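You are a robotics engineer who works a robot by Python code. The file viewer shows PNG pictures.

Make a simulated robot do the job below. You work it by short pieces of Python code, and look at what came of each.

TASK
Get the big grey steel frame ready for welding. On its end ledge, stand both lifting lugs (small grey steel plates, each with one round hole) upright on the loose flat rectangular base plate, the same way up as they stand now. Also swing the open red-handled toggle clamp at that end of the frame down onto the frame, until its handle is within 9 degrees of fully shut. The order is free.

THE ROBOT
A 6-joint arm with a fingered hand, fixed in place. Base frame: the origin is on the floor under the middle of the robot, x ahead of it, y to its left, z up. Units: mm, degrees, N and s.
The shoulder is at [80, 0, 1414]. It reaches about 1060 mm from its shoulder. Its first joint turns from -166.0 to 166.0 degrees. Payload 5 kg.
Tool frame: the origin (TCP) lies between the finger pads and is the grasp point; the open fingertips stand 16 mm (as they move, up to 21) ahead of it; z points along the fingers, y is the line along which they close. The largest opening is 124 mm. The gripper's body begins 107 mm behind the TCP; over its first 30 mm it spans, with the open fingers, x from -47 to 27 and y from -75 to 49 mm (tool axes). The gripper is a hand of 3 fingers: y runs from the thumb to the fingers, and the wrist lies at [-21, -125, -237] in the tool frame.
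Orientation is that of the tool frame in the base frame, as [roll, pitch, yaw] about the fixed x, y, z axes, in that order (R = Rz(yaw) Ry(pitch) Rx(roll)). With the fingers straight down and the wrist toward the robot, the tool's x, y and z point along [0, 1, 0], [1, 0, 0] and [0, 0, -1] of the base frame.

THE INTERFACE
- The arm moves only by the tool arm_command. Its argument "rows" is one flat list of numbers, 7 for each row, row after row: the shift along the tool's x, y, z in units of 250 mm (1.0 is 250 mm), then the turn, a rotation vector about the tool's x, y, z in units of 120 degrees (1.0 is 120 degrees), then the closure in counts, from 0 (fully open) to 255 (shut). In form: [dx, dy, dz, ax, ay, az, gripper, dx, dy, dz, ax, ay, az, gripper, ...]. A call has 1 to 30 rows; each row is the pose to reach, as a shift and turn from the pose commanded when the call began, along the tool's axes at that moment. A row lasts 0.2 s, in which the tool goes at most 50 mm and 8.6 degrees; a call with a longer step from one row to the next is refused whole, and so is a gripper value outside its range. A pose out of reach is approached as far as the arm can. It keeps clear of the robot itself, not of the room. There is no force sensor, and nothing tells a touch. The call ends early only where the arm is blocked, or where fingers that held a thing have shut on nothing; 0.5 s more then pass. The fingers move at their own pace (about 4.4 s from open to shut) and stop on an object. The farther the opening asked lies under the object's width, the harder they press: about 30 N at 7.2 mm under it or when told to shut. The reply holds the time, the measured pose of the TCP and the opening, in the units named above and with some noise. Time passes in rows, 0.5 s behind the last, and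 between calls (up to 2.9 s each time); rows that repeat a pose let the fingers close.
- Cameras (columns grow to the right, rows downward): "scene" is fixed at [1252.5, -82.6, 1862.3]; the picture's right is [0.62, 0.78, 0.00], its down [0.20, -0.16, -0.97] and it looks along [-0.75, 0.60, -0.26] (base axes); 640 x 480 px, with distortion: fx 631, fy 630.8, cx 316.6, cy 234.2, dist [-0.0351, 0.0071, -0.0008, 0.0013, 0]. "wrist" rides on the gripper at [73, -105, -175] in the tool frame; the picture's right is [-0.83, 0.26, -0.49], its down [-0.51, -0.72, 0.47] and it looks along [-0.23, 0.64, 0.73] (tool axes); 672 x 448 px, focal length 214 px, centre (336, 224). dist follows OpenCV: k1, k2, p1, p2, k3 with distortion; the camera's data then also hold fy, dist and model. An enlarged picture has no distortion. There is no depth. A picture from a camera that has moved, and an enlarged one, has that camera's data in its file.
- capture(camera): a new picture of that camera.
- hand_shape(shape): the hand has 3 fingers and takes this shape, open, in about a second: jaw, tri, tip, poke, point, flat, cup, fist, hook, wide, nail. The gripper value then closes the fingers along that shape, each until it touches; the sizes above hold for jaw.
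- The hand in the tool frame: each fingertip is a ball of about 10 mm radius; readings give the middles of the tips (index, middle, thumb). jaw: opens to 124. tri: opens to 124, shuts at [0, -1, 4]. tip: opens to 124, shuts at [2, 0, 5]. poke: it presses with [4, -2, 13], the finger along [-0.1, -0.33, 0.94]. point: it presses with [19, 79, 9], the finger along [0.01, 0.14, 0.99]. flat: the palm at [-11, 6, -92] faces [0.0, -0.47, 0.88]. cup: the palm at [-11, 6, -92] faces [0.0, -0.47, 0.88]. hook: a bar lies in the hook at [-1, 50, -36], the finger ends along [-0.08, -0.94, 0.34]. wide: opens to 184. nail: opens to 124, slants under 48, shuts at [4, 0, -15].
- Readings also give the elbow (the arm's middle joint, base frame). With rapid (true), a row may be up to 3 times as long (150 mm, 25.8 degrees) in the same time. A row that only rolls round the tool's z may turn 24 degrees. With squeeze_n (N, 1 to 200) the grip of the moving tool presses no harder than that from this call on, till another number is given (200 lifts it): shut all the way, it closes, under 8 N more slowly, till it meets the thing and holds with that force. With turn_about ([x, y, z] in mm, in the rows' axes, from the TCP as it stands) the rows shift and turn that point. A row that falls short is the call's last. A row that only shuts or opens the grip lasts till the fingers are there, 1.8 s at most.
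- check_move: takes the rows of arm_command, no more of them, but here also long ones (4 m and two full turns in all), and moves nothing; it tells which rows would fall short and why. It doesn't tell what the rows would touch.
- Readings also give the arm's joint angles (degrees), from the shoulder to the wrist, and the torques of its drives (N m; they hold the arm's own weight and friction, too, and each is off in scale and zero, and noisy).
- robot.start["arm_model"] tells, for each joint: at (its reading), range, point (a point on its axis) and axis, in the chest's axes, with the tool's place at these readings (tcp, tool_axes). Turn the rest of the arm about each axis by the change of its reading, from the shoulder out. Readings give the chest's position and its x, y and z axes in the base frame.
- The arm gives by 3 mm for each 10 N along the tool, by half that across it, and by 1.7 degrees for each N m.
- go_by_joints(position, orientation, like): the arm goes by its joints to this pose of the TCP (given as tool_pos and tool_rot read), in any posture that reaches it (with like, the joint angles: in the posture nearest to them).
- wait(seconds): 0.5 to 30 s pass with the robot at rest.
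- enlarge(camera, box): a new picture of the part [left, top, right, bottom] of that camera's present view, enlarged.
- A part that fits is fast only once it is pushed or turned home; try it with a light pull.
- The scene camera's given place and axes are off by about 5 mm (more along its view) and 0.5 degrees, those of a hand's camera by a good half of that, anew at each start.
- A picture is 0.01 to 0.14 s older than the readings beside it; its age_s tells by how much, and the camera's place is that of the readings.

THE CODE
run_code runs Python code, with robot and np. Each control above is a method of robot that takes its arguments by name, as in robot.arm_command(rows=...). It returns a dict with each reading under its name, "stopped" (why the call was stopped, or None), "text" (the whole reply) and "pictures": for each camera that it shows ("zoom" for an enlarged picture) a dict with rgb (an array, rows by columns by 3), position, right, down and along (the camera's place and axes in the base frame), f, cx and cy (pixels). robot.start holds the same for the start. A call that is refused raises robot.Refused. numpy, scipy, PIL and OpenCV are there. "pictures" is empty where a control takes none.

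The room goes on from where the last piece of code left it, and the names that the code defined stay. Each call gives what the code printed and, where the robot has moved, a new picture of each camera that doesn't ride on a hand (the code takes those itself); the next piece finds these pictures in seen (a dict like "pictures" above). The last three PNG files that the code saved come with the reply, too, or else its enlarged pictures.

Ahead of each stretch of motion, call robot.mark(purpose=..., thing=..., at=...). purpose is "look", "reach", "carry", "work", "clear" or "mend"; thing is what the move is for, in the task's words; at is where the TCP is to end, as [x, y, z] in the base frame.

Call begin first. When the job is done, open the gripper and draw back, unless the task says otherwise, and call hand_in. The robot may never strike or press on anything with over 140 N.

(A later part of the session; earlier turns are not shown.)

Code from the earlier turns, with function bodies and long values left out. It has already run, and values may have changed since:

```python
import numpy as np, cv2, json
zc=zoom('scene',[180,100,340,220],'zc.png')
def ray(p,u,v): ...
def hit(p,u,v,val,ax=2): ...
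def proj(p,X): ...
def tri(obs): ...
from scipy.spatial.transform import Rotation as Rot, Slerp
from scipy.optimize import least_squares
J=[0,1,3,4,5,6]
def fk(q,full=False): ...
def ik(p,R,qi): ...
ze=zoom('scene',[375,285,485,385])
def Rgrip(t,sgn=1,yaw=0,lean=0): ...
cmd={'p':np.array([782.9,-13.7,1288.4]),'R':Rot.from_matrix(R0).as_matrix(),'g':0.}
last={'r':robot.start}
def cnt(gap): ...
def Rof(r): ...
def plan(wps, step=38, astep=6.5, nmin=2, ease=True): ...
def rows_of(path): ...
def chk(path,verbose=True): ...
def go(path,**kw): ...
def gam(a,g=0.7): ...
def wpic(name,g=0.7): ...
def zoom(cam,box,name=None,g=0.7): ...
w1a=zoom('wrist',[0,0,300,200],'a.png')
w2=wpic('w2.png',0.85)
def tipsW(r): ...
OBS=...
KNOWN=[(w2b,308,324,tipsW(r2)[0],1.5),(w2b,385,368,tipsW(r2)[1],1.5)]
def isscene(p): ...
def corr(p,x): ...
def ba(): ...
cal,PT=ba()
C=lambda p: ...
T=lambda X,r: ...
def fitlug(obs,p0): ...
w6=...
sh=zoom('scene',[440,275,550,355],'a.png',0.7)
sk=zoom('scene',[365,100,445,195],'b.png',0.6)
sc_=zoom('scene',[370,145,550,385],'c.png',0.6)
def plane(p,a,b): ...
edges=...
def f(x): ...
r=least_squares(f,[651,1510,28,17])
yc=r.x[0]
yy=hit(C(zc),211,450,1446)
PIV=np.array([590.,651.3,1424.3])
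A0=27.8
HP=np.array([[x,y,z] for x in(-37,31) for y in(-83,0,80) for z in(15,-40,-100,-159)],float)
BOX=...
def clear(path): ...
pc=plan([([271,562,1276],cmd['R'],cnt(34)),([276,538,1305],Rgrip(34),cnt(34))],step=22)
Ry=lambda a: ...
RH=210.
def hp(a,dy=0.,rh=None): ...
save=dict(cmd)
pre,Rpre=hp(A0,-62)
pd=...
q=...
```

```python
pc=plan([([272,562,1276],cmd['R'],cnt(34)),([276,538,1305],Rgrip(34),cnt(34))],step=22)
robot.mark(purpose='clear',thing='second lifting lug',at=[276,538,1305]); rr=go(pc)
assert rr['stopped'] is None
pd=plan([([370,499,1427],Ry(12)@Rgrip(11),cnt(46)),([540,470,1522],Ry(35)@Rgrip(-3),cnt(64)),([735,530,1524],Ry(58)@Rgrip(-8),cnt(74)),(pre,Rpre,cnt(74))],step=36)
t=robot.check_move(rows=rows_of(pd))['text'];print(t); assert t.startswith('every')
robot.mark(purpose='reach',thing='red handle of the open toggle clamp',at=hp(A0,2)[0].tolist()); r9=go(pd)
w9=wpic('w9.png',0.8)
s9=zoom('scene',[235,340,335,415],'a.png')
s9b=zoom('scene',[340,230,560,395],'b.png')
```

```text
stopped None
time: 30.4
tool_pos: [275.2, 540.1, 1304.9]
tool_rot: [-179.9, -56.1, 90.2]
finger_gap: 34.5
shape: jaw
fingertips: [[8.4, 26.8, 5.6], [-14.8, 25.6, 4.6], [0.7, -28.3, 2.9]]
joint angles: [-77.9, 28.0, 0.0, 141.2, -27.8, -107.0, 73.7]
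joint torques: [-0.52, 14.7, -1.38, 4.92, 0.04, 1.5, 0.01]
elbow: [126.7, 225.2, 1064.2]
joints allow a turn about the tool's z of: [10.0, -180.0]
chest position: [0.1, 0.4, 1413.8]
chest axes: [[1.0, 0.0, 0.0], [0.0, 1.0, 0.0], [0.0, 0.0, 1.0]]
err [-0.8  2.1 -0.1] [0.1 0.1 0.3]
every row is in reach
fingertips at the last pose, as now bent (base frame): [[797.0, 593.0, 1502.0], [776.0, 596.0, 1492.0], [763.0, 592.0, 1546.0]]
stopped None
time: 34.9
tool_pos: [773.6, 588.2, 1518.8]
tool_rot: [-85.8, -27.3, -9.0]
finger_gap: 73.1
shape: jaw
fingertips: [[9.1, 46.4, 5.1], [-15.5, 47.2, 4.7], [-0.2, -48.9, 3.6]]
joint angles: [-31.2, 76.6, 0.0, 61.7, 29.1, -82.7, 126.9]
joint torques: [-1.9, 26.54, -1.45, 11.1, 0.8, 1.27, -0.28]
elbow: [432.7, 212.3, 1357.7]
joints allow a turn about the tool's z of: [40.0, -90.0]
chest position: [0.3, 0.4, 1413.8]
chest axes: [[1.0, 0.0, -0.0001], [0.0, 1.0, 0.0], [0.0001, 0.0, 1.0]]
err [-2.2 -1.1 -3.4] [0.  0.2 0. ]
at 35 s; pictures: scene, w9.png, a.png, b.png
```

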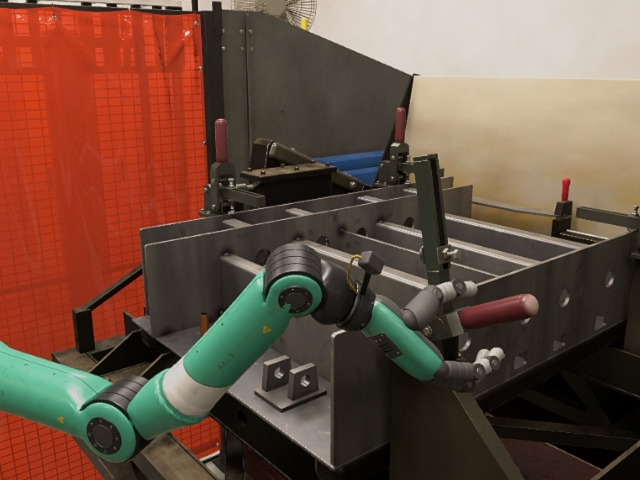

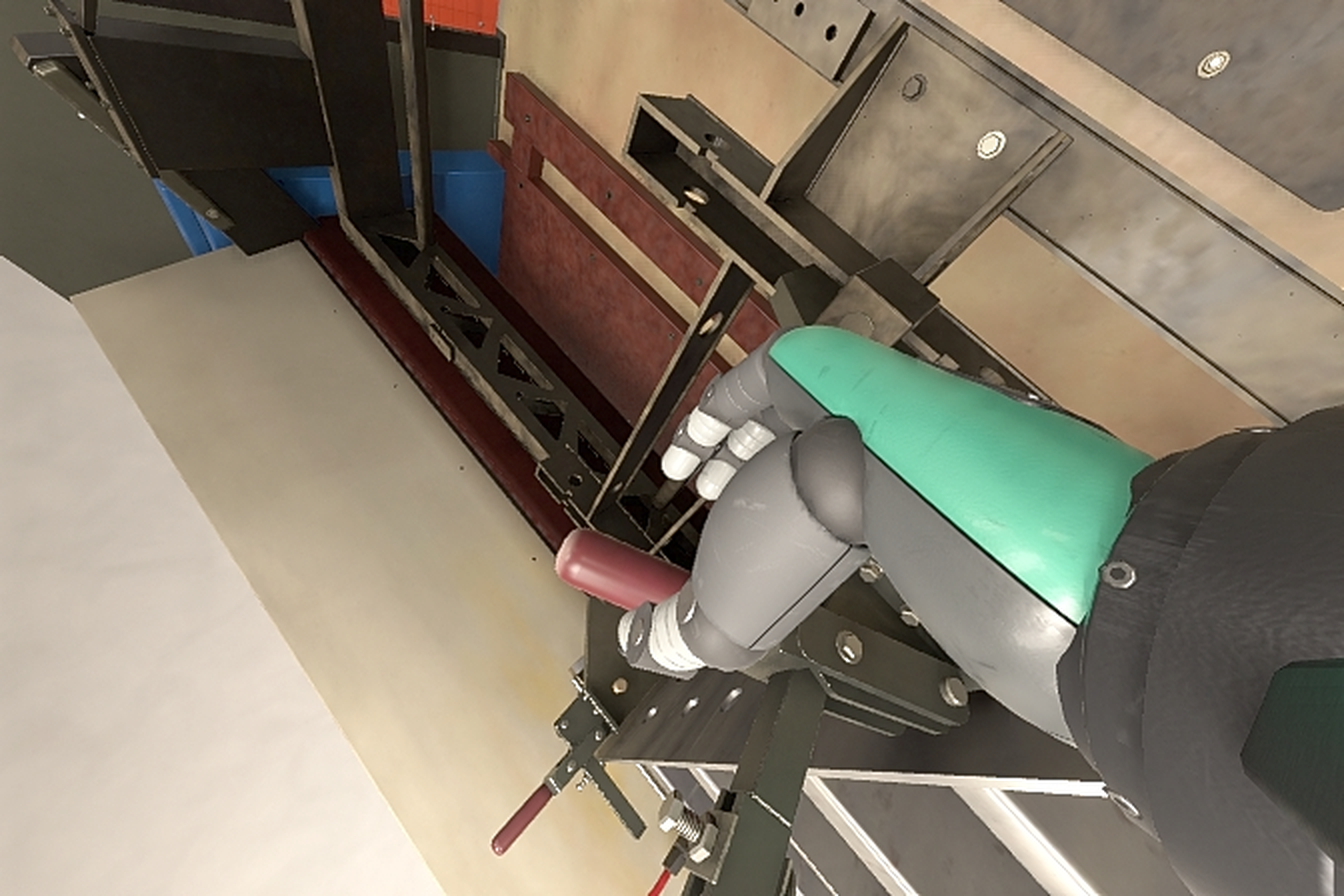

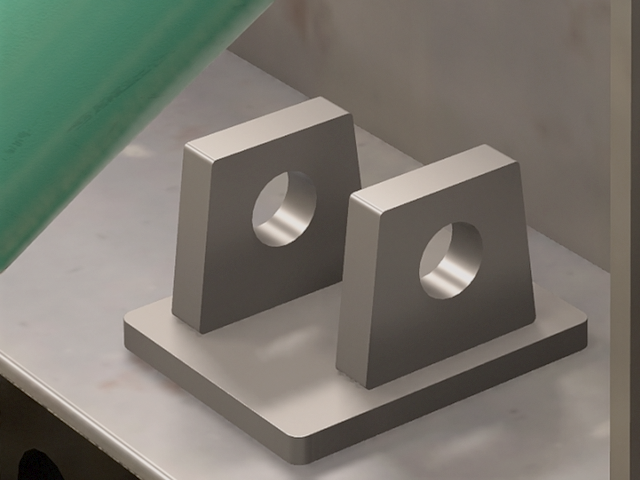

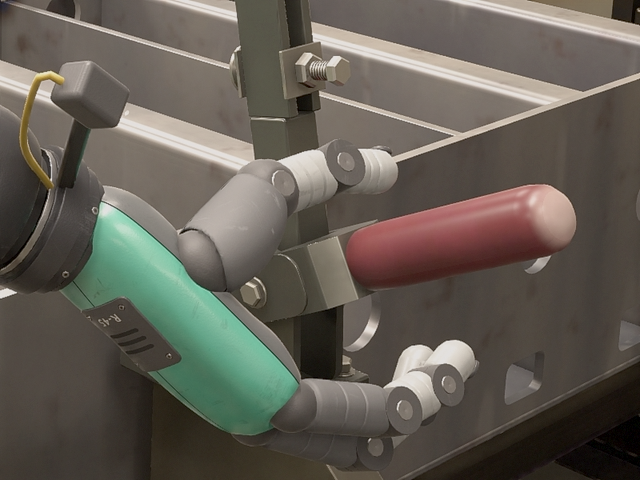

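```python
w9a=zoom('wrist',[260,210,410,310],'a.png',0.8)
w9b=zoom('wrist',[385,275,520,365],'b.png',0.7)
for X in tipsW(r9): print(X,proj(C(w9a),X),proj(C(s9b),X))
print(proj(C(w9b),PT['link']),proj(C(w9b),[591.6,614,1423.8]))
```

```text
[ 803.7  592.  1482.2] [349.5  99.1] [455.7 360.7]
[ 782.4  595.  1470.2] [428.2 142.4] [420.1 366.7]
[ 751.2  591.8 1562.3] [269.  483.3] [373.9 168.6]
[201.7 240.8] [463.1 349.1]
at 35 s; pictures: a.png, b.png
```

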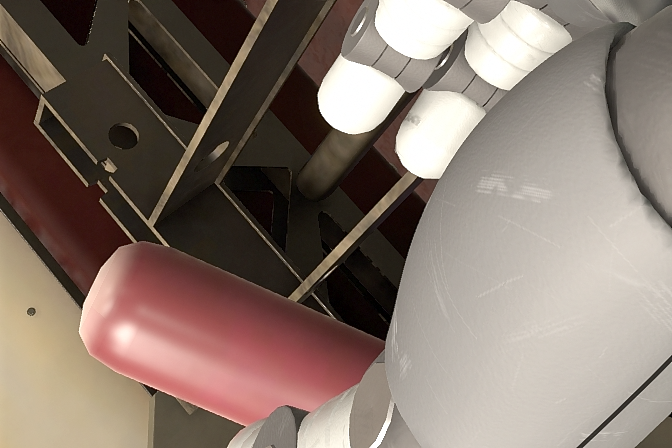

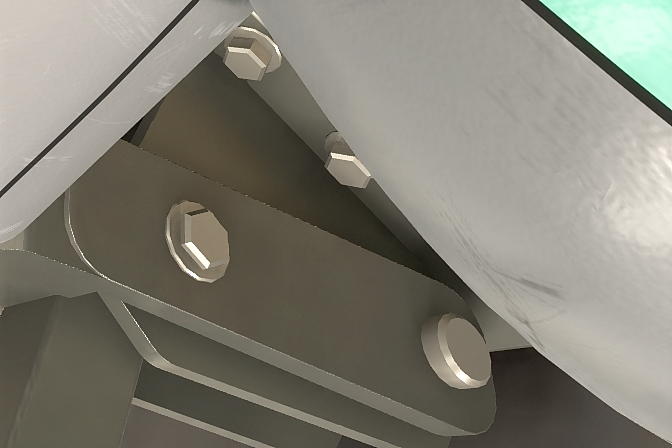

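```python
OBS['link'].append((w9b,208,239)); OBS['piv']=[(w9b,468,349),(ze,147,259)]
OBS['bolt1'].append((w9b,348,174)); OBS['bolt2'].append((w9b,244,66))
t9=tipsW(r9)
KNOWN+=[(w9a,352,99,t9[0],1.5),(w9a,429,145,t9[1],1.5),(s9b,455,359,t9[0],1.5),(s9b,376,170,t9[2],1.5)]
cal,PT=ba()
edges+=[(w9a,(170,248)),(w9a,(380,339)),(w9a,(125,374)),(w9a,(240,424))]
r=least_squares(f,[651,1510,28,17]);print(r.x,np.round(r.fun,2).tolist())
print('axis z at pivot x',r.x[1]-(750-PT['piv'][0])*np.tan(np.radians(r.x[2])))
```

```text
cal [-1.02, 4.0, -1.44, 0.09, 0.35, 0.29, 0.8, -0.78, -1.89, 0.04, 0.09, 0.13] rms 0.251032484130589
ledgec [ 549.   521.2 1196. ]
link [ 658.   614.1 1460.4]
bolt1 [ 631.   619.4 1404.2]
bolt2 [ 668.   619.4 1404. ]
basec [ 680.4  610.4 1396. ]
Rfr [ 158.6  587.7 1257.1]
Rfl [ 142.3  588.  1256.9]
Rbr [ 158.7  643.5 1256.6]
Rbl [ 142.   643.5 1256.8]
Lfr [  58.5  588.  1257.3]
Lfl [  42.   587.7 1256.5]
Lbr [  58.3  644.2 1256.1]
Lfrb [  58.6  582.  1197.8]
Lflb [  42.4  581.3 1198.3]
Pbl [ 250.1  674.7 1207. ]
Pbr [ 349.6  676.3 1206.8]
piv [ 592.7  612.3 1424.7]
[ 649.8 1509.2   27.8   17. ] [0.09, -0.27, -0.15, 0.19, -0.46, 0.33, -0.41, -0.16, -0.0, 0.53, -0.01, 0.32]
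axis z at pivot x 1426.1099554779387
at 35 s; pictures: none, as the robot has not moved
```

```python
PIV=np.array([592.,650.,1425.6]); RH=208.
pg,Rg=hp(A0,2)
robot.mark(purpose='reach',thing='red handle of the open toggle clamp',at=pg.tolist())
pe=plan([(pg,Rg,cnt(66))],step=22)+[(pg,Rg,255.)]
print(robot.check_move(rows=rows_of(pe))['text'])
r10=go(pe)
w10a=zoom('wrist',[260,210,410,310],'a.png',0.8)
s10=zoom('scene',[400,240,580,375],'b.png')
def rel(X,a):
    u=np.array([np.cos(np.radians(a)),0,np.sin(np.radians(a))]);t=np.array([-u[2],0,u[0]]);d=np.array(X)-PIV
    return np.array([d@u,d@t,d[1]])
print([rel(X,A0) for X in tipsW(r10)])
```

```text
every row is in reach
fingertips at the last pose, as now bent (base frame): [[806.0, 656.0, 1485.0], [785.0, 659.0, 1473.0], [754.0, 655.0, 1564.0]]
stopped None
time: 38.4
tool_pos: [774.7, 652.6, 1520.2]
tool_rot: [-85.8, -27.3, -9.0]
finger_gap: 26.9
shape: jaw
fingertips: [[9.0, 22.2, 4.9], [-14.1, 22.5, 4.5], [-1.0, -25.5, 3.6]]
joint angles: [-35.5, 82.6, 0.0, 47.5, 26.1, -73.8, 125.7]
joint torques: [0.66, 27.72, -1.22, 13.04, 0.81, 1.28, -0.29]
elbow: [418.6, 242.6, 1400.8]
joints allow a turn about the tool's z of: [20.0, -80.0]
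chest position: [0.2, 0.6, 1413.8]
chest axes: [[1.0, 0.0, 0.0], [0.0, 1.0, -0.0001], [0.0, 0.0001, 1.0]]
err [-1.3  0.6 -2.4] [0.  0.2 0. ]
[array([215.2, -23.8,   6.2]), array([192.3, -24. ,   9. ]), array([205.3,  24. ,   6.3])]
at 38 s; pictures: scene, a.png, b.png
```

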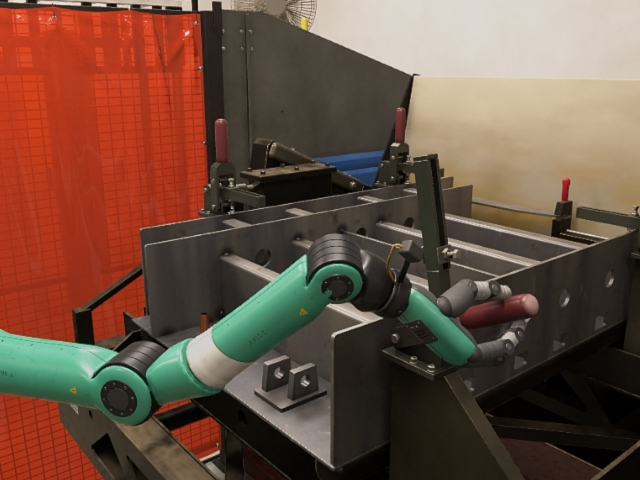

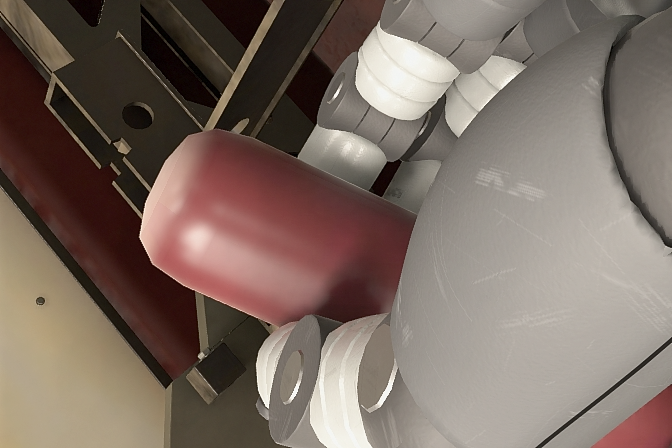

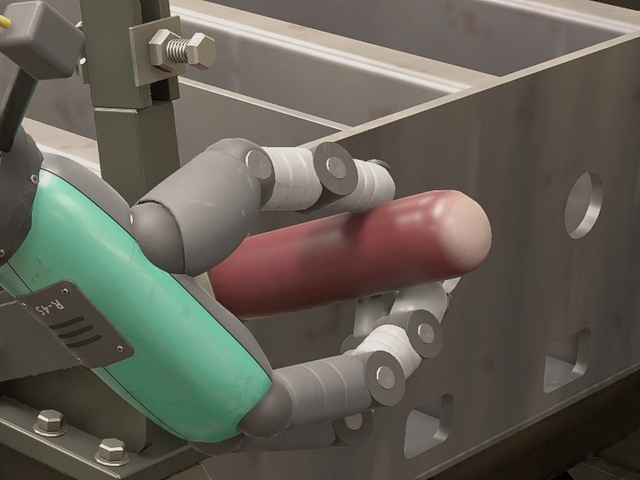

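```python
angs=[29.3,32,36,41,46,51,56,61,66,71,75.5,79.5,82.5,85,87,88.7,90]
robot.mark(purpose='work',thing='toggle clamp: swing the red handle shut',at=hp(90,2)[0].tolist())
pf=[(*hp(a,2),255.) for a in angs]
t=robot.check_move(rows=rows_of(pf))['text'];print(t); assert t.startswith('every')
r11=go(pf)
w11=wpic('w11.png',0.7)
s11=zoom('scene',[300,170,500,390],'a.png',0.65)
s11b=zoom('scene',[350,270,470,380],'b.png',0.6)
print([rel(X,90) for X in tipsW(r11)])
```

```text
every row is in reach
fingertips at the last pose, as now bent (base frame): [[614.0, 656.0, 1642.0], [614.0, 659.0, 1619.0], [566.0, 655.0, 1633.0]]
stopped None
time: 42.2
tool_pos: [605.8, 651.2, 1629.0]
tool_rot: [-3.8, -82.7, -87.8]
finger_gap: 25.4
shape: jaw
fingertips: [[9.5, 31.2, 5.8], [-16.2, 29.1, 7.0], [2.2, -18.6, 3.0]]
joint angles: [-47.1, 62.9, 0.0, 92.7, 4.8, -59.9, 92.7]
joint torques: [-21.33, 27.47, -0.29, 20.93, 6.93, 2.3, -0.92]
elbow: [342.9, 283.8, 1259.3]
joints allow a turn about the tool's z of: [110.0, -40.0]
chest position: [1.8, -0.6, 1414.1]
chest axes: [[1.0, 0.0, -0.0019], [-0.0001, 1.0, -0.0005], [0.0019, 0.0005, 1.0]]
err [13.8 -0.8 -4.6] [-0.7  0.5 -1.6]
[array([213.3, -45.2,   4.9]), array([188. , -43. ,   9.4]), array([206.1,   4.7,   4.4])]
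at 42 s; pictures: scene, w11.png, a.png, b.png
```

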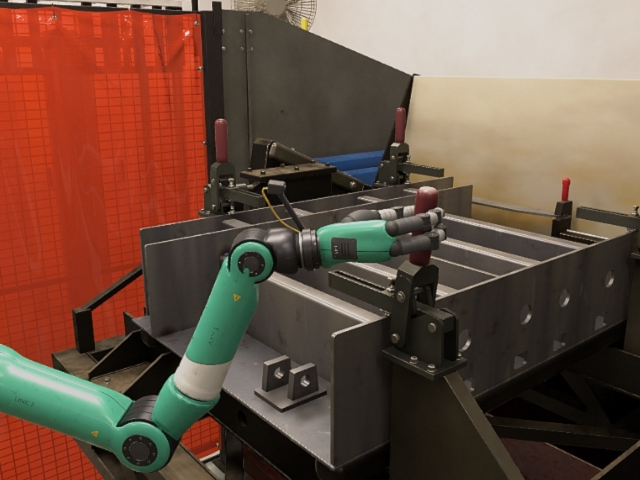

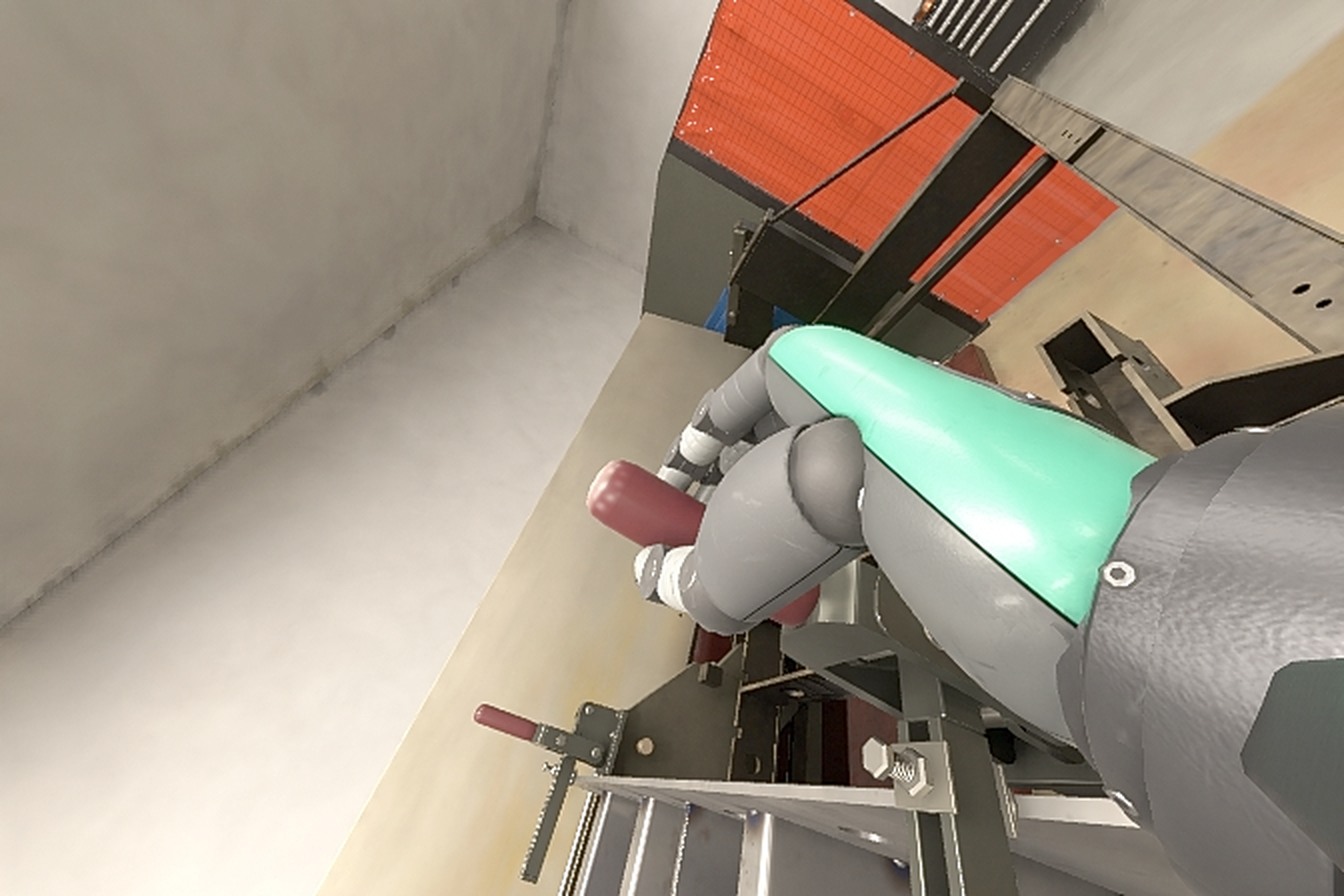

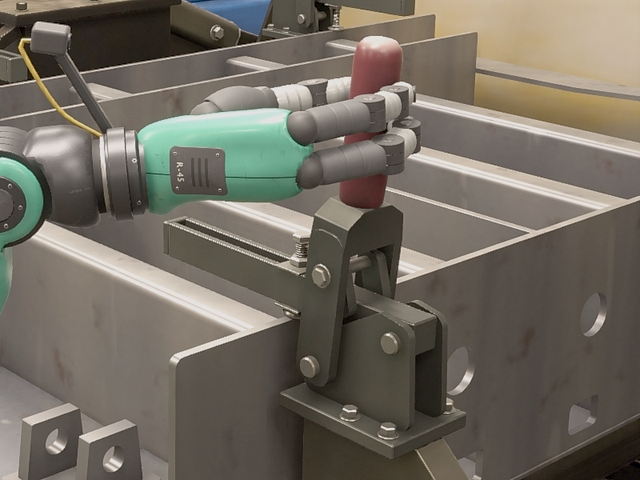

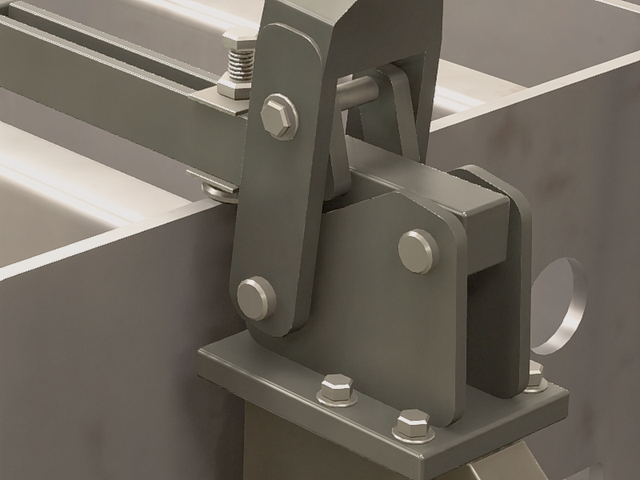

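```python
def ang(A,B): return np.degrees(np.arctan2(A[2]-B[2],A[0]-B[0]))
pv=hit(C(s11b),252,300,612.3,1); lk=hit(C(s11b),274,118,614.1,1); print(pv,lk,'link angle',ang(lk,pv),'open was',ang(PT['link'],PT['piv']))
print('bar pivot',hit(C(s11b),415,253,618,1))
top=hit(C(s11),379,42,650,1); print(top,ang(top,PIV))
a=hit(C(s11b),0,86,636,1);b=hit(C(s11b),185,164,636,1);print('bar lower edge',a,b,ang(b,a))
# far right shut clamp
print('far right',tri([(C(w11),480/2,712/2),(C(w2),96/2,152/2),(C(w6),127/2,64/2)]),tri([(C(w11),536/2,733/2),(C(w2),178/2,226/2),(C(w6),205/2,149/2)]))
w11a=zoom('wrist',[420,330,560,423],'a.png',0.6)
s11c=zoom('scene',[365,285,425,330],'b.png',0.6)
s11d=zoom('scene',[195,170,275,230],'c.png',0.6)
```

```text
[ 594.   612.3 1425.5] [ 600.5  614.1 1499.9] link angle 85.0068845507681 open was 28.650123627785955
bar pivot [ 666.6  618.  1467.5]
[ 617.7  650.  1673.4] 84.06839489195485
bar lower edge [ 421.   636.  1456.8] [ 533.   636.  1455.6] -0.609895613135348
far right (array([ 589. , 1545.8, 1671. ]), [1.5607667184008487, 1.557450110241367, 1.4593020052869556]) (array([ 587.4, 1537.9, 1552.1]), [2.3792996411368468, 0.6312299448821306, 1.8089670991797346])
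at 42 s; pictures: a.png, b.png, c.png
```

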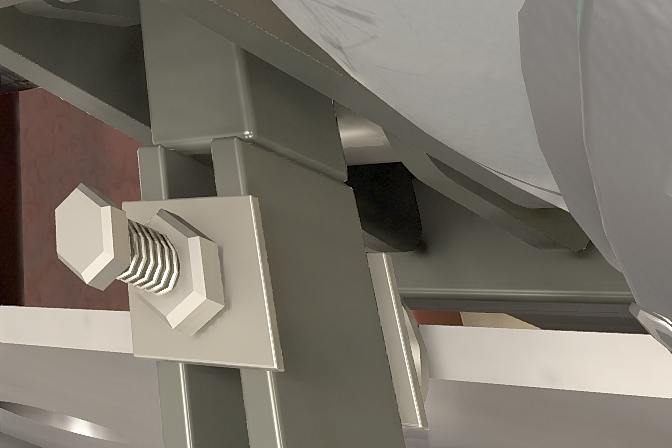

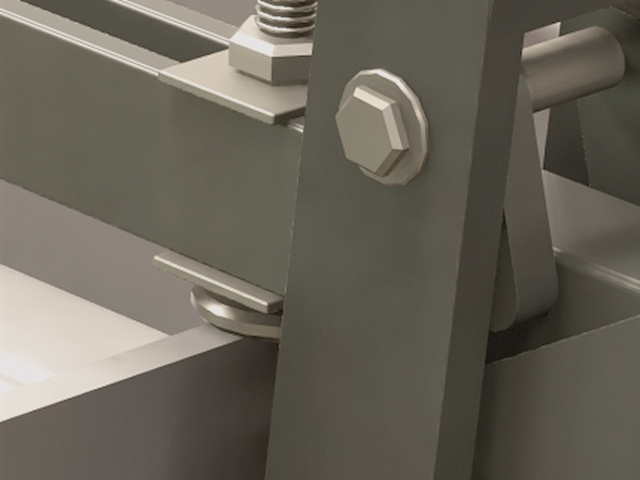

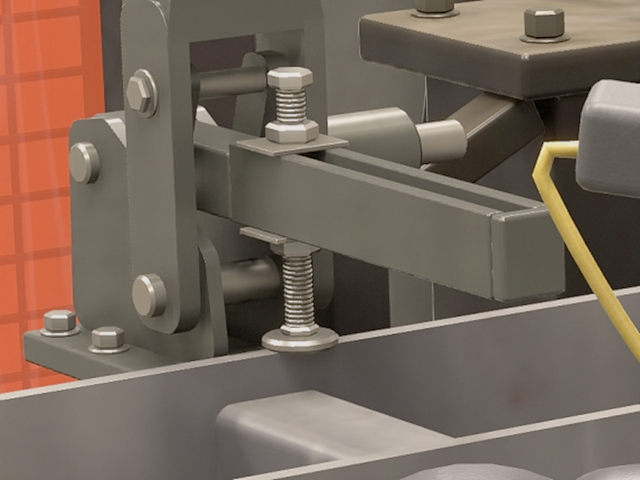

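```python
p90,R90=hp(90,2)
robot.mark(purpose='work',thing='toggle clamp: press the red handle home',at=(p90+[-10,0,0]).tolist())
r12=go([(p90+[-d,0,0],R90,255.) for d in (2.5,5.5,8,10)])
s12=zoom('scene',[300,170,500,390],'a.png',0.65)
s12b=zoom('scene',[350,270,470,380],'b.png',0.6)
print([rel(X,90) for X in tipsW(r12)])
```

```text
stopped None
time: 43.2
tool_pos: [599.1, 650.2, 1628.2]
tool_rot: [-0.2, -82.4, -91.1]
finger_gap: 28.1
shape: jaw
fingertips: [[9.3, 36.1, 6.6], [-16.0, 34.3, 7.8], [3.9, -13.0, 1.2]]
joint angles: [-47.5, 62.5, 0.0, 94.0, 4.5, -60.5, 92.7]
joint torques: [-30.24, 26.85, -0.55, 21.81, 9.46, 2.15, -1.06]
elbow: [340.1, 286.2, 1258.1]
joints allow a turn about the tool's z of: [110.0, -50.0]
chest position: [1.0, -0.4, 1413.1]
chest axes: [[1.0, 0.0, -0.0025], [0.0, 1.0, -0.0003], [0.0025, 0.0003, 1.0]]
err [17.1 -1.8 -5.4] [-0.4  0.  -1.3]
[array([212.7, -43.3,   4.7]), array([187.8, -41.6,   9.3]), array([206.6,   5.9,   1.2])]
at 43 s; pictures: scene, a.png, b.png
```

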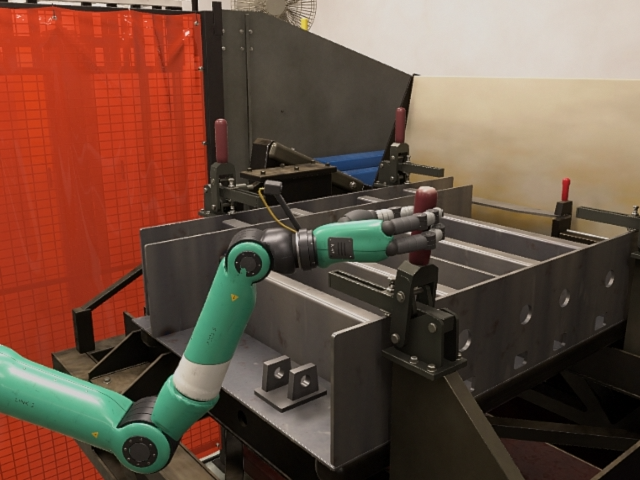

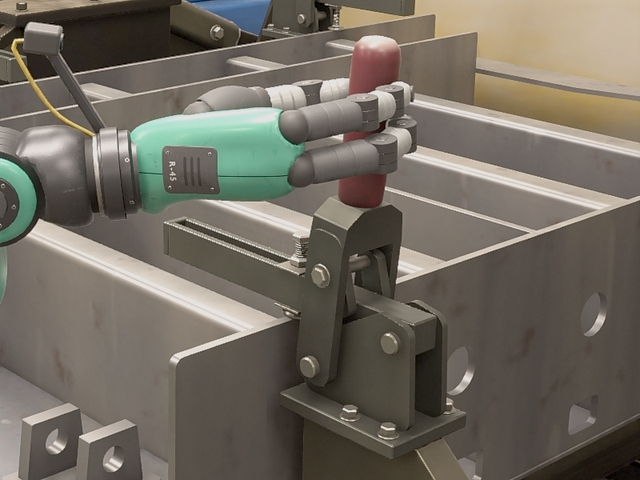

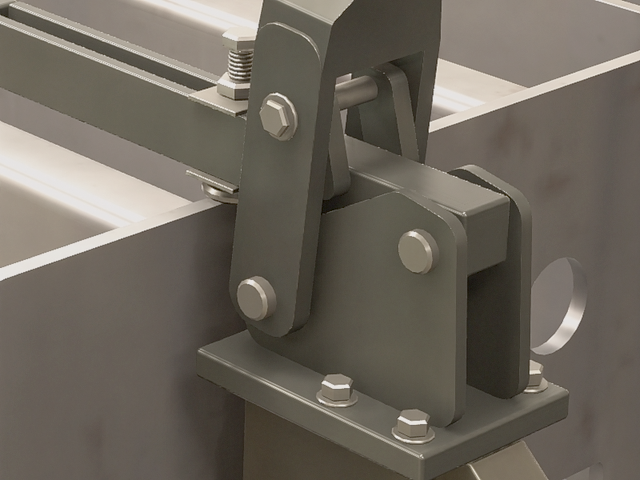

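```python
robot.mark(purpose='clear',thing='red handle of the toggle clamp',at=(p90+[22,0,-2]).tolist())
r13=go([(p90+[d,0,dz],R90,cnt(76)) for d,dz in ((-8,0),(-4,-.5),(2,-1),(9,-1.5),(15,-2),(19.5,-2),(22,-2))])
s13=zoom('scene',[300,170,500,390],'a.png',0.65)
s13b=zoom('scene',[350,270,470,380],'b.png',0.6)
w13=zoom('wrist',[260,210,410,330],'c.png',0.8)
print([rel(X,90) for X in tipsW(r13)])
```

```text
stopped None
time: 45.1
tool_pos: [615.3, 651.8, 1629.5]
tool_rot: [-0.1, -82.1, -89.9]
finger_gap: 74.5
shape: jaw
fingertips: [[9.2, 47.2, 5.2], [-15.2, 47.8, 5.4], [0.0, -48.0, 2.8]]
joint angles: [-45.7, 63.4, 0.0, 90.4, 8.4, -57.7, 91.0]
joint torques: [-0.48, 24.78, -0.6, 9.83, 0.32, 1.72, -0.27]
elbow: [350.0, 276.2, 1265.1]
joints allow a turn about the tool's z of: [140.0, -40.0]
chest position: [-0.1, -0.2, 1414.5]
chest axes: [[1.0, 0.0, -0.0001], [0.0, 1.0, -0.0001], [0.0001, 0.0001, 1.0]]
err [ 1.3 -0.2 -2.1] [-0.1  0.   0. ]
[array([213.7, -70.5,   5.7]), array([189.6, -71.1,   9.2]), array([204.3,  24.7,   4.6])]
at 45 s; pictures: scene, a.png, b.png, c.png
```

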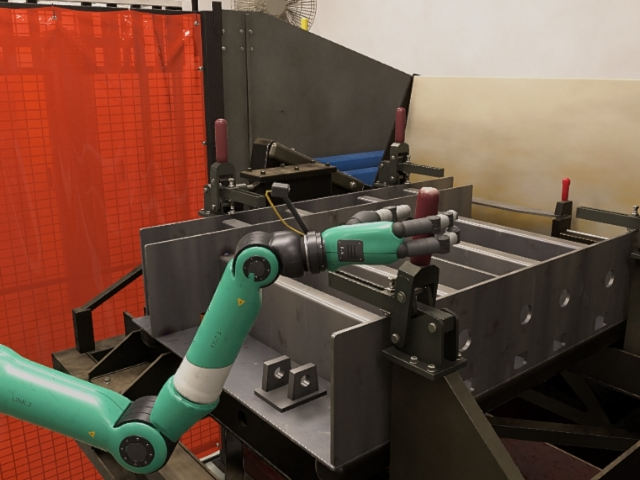

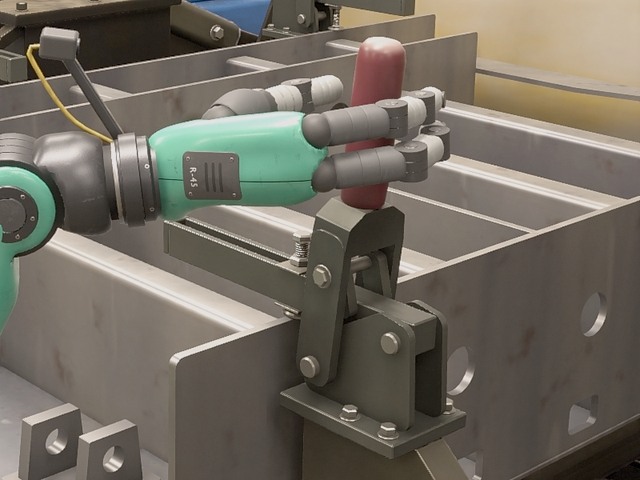

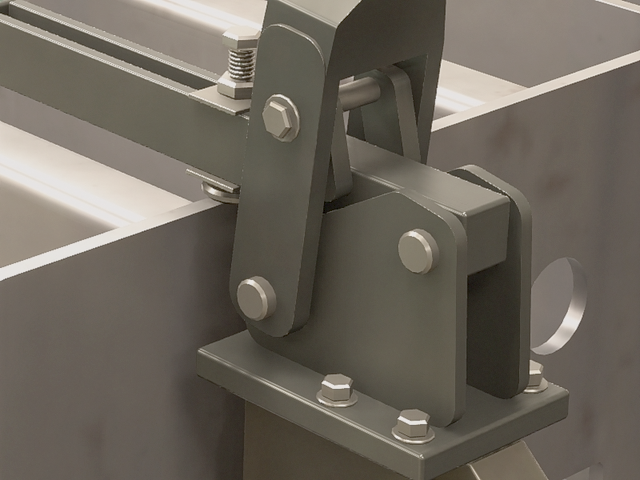

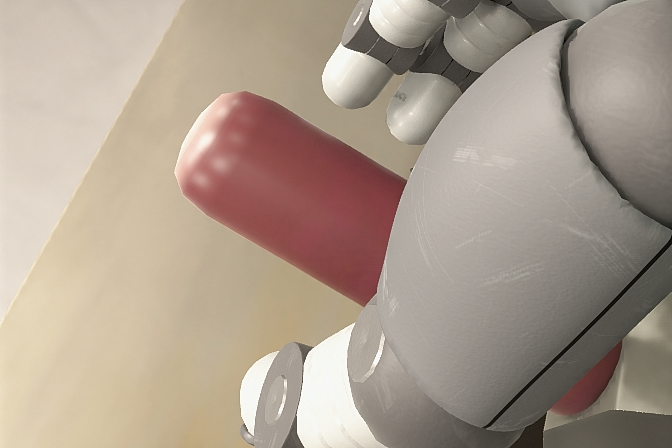

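```python
def handle_angle(box,yy,name=None):
    z=zoom('scene',box,name,0.8); im=z['rgb'].astype(float)
    m=(im[...,0]>1.45*im[...,1])&(im[...,0]>35)&(im[...,2]>0.8*im[...,1])
    n,lab,st,_=cv2.connectedComponentsWithStats(m.astype(np.uint8)); m=np.isin(lab,[i for i in range(1,n) if st[i,4]>300])
    rows=[(v,np.where(m[v])[0]) for v in range(m.shape[0]) if m[v].sum()>10]
    wd=np.array([len(c) for v,c in rows]); w=np.percentile(wd,80)
    pts=np.array([hit(C(z),(c.min()+c.max())/2,v,yy,1) for v,c in rows if abs(len(c)-w)<0.05*w and c.max()-c.min()<1.07*w])
    k=np.polyfit(pts[:,2],pts[:,0],1)
    return np.degrees(np.arctan(k[0])),len(pts),pts[0],pts[-1],np.polyval(k,PIV[2])
print('ours',handle_angle([370,180,490,270],650,'a.png'))
print('shut near left',handle_angle([190,115,255,165],848))
print('shut far left',handle_angle([372,103,428,145],1583))
top=hit(C(s13),383,43,650,1); print(top,90-ang(top,PIV))
lk=hit(C(s13b),277,119,614.1,1); print('link',90-ang(lk,pv))
```

```text
ours (np.float64(5.494515186643682), 110, array([ 620.3,  650. , 1665.4]), array([ 616.2,  650. , 1632.2]), np.float64(597.0908106681))
shut near left (np.float64(-0.11151571109995828), 357, array([-333.2,  848. , 1701.9]), array([-332.8,  848. , 1592.8]), np.float64(-332.4857469373442))
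shut far left (np.float64(0.04477720953039507), 326, array([-330.1, 1583. , 1700.9]), array([-330.4, 1583. , 1599.8]), np.float64(-330.30925360185756))
[ 621.5  650.  1673.2] 6.786445542896871
link 6.142734361222679
at 45 s; pictures: a.png
```

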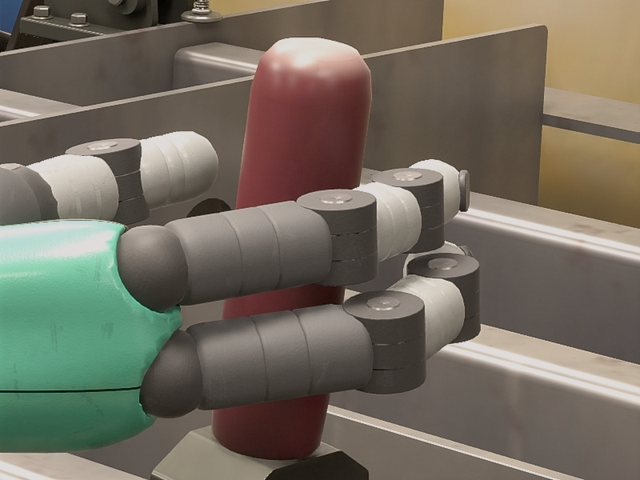

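```python
pend=cmd['p']+[-15,-150,-10]
ph=plan([(cmd['p']+[0,-70,-3],R90,0.),(pend,R90,0.)],step=28)
ph=[(p,R,0.) for p,R,g in ph]
t=robot.check_move(rows=rows_of(ph))['text'];print(t); assert t.startswith('every')
robot.mark(purpose='clear',thing='toggle clamp',at=pend.tolist())
r14=go(ph)
print('ours',handle_angle([370,180,490,270],650,'a.png'))
s14=zoom('scene',[300,170,500,390],'b.png',0.65)
s14b=zoom('scene',[180,290,340,420],'c.png',0.8)
```

```text
every row is in reach
fingertips at the last pose, as now bent (base frame): [[646.0, 506.0, 1630.0], [647.0, 509.0, 1607.0], [551.0, 505.0, 1621.0]]
stopped None
time: 47.1
tool_pos: [597.3, 503.1, 1619.1]
tool_rot: [-0.1, -82.1, -89.9]
finger_gap: 118.3
shape: jaw
fingertips: [[8.5, 71.3, 4.0], [-15.6, 71.5, 5.4], [-0.1, -73.0, 1.7]]
joint angles: [-34.5, 56.0, 0.0, 112.5, 19.0, -72.8, 91.0]
joint torques: [-0.37, 21.62, -1.57, 5.58, 0.4, 1.67, -0.15]
elbow: [380.9, 209.9, 1214.8]
joints allow a turn about the tool's z of: [100.0, -60.0]
chest position: [-0.1, -0.2, 1414.5]
chest axes: [[1.0, 0.0, 0.0], [0.0, 1.0, -0.0001], [0.0, 0.0001, 1.0]]
err [-1.7  1.1 -2.5] [-0.1  0.   0. ]
ours (np.float64(6.021322510699285), 323, array([ 620.3,  650. , 1665.4]), array([ 610. ,  650. , 1565.5]), np.float64(594.9304649234736))
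at 47 s; pictures: scene, a.png, b.png, c.png
```

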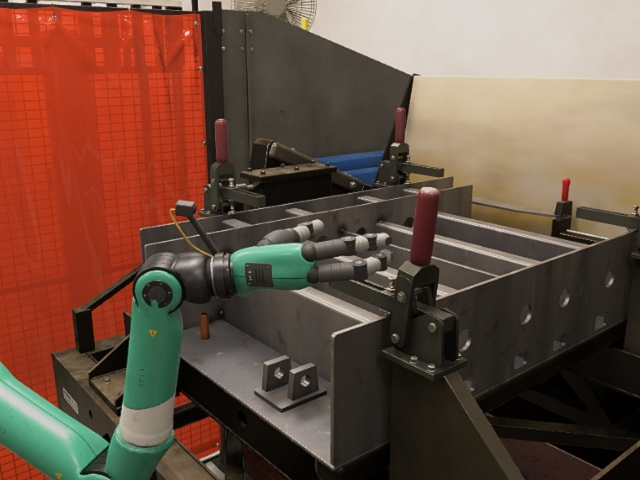

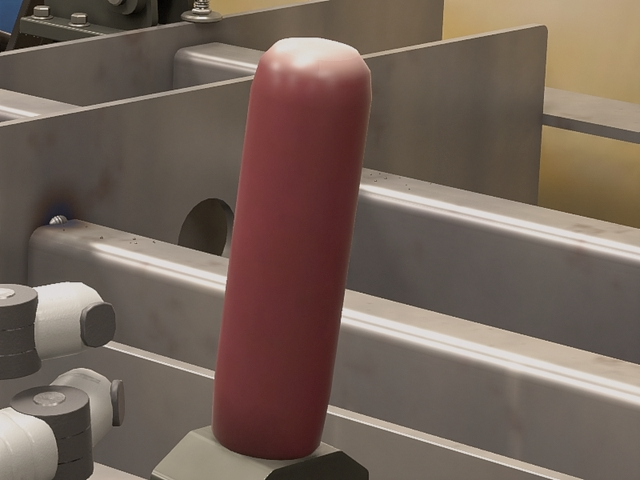

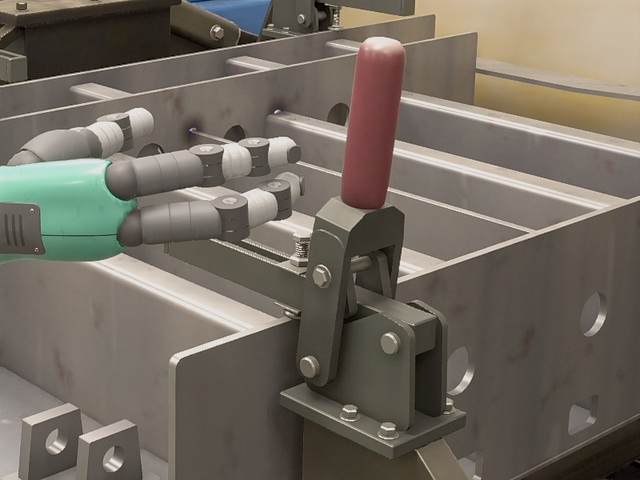

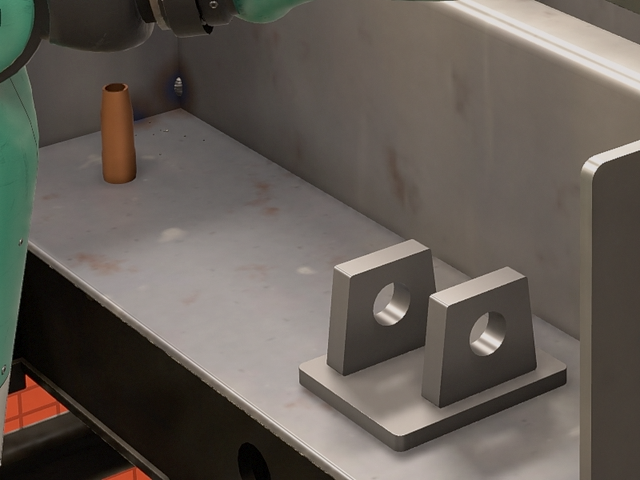

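Request:
hand_in()

```text
Handed in.
```

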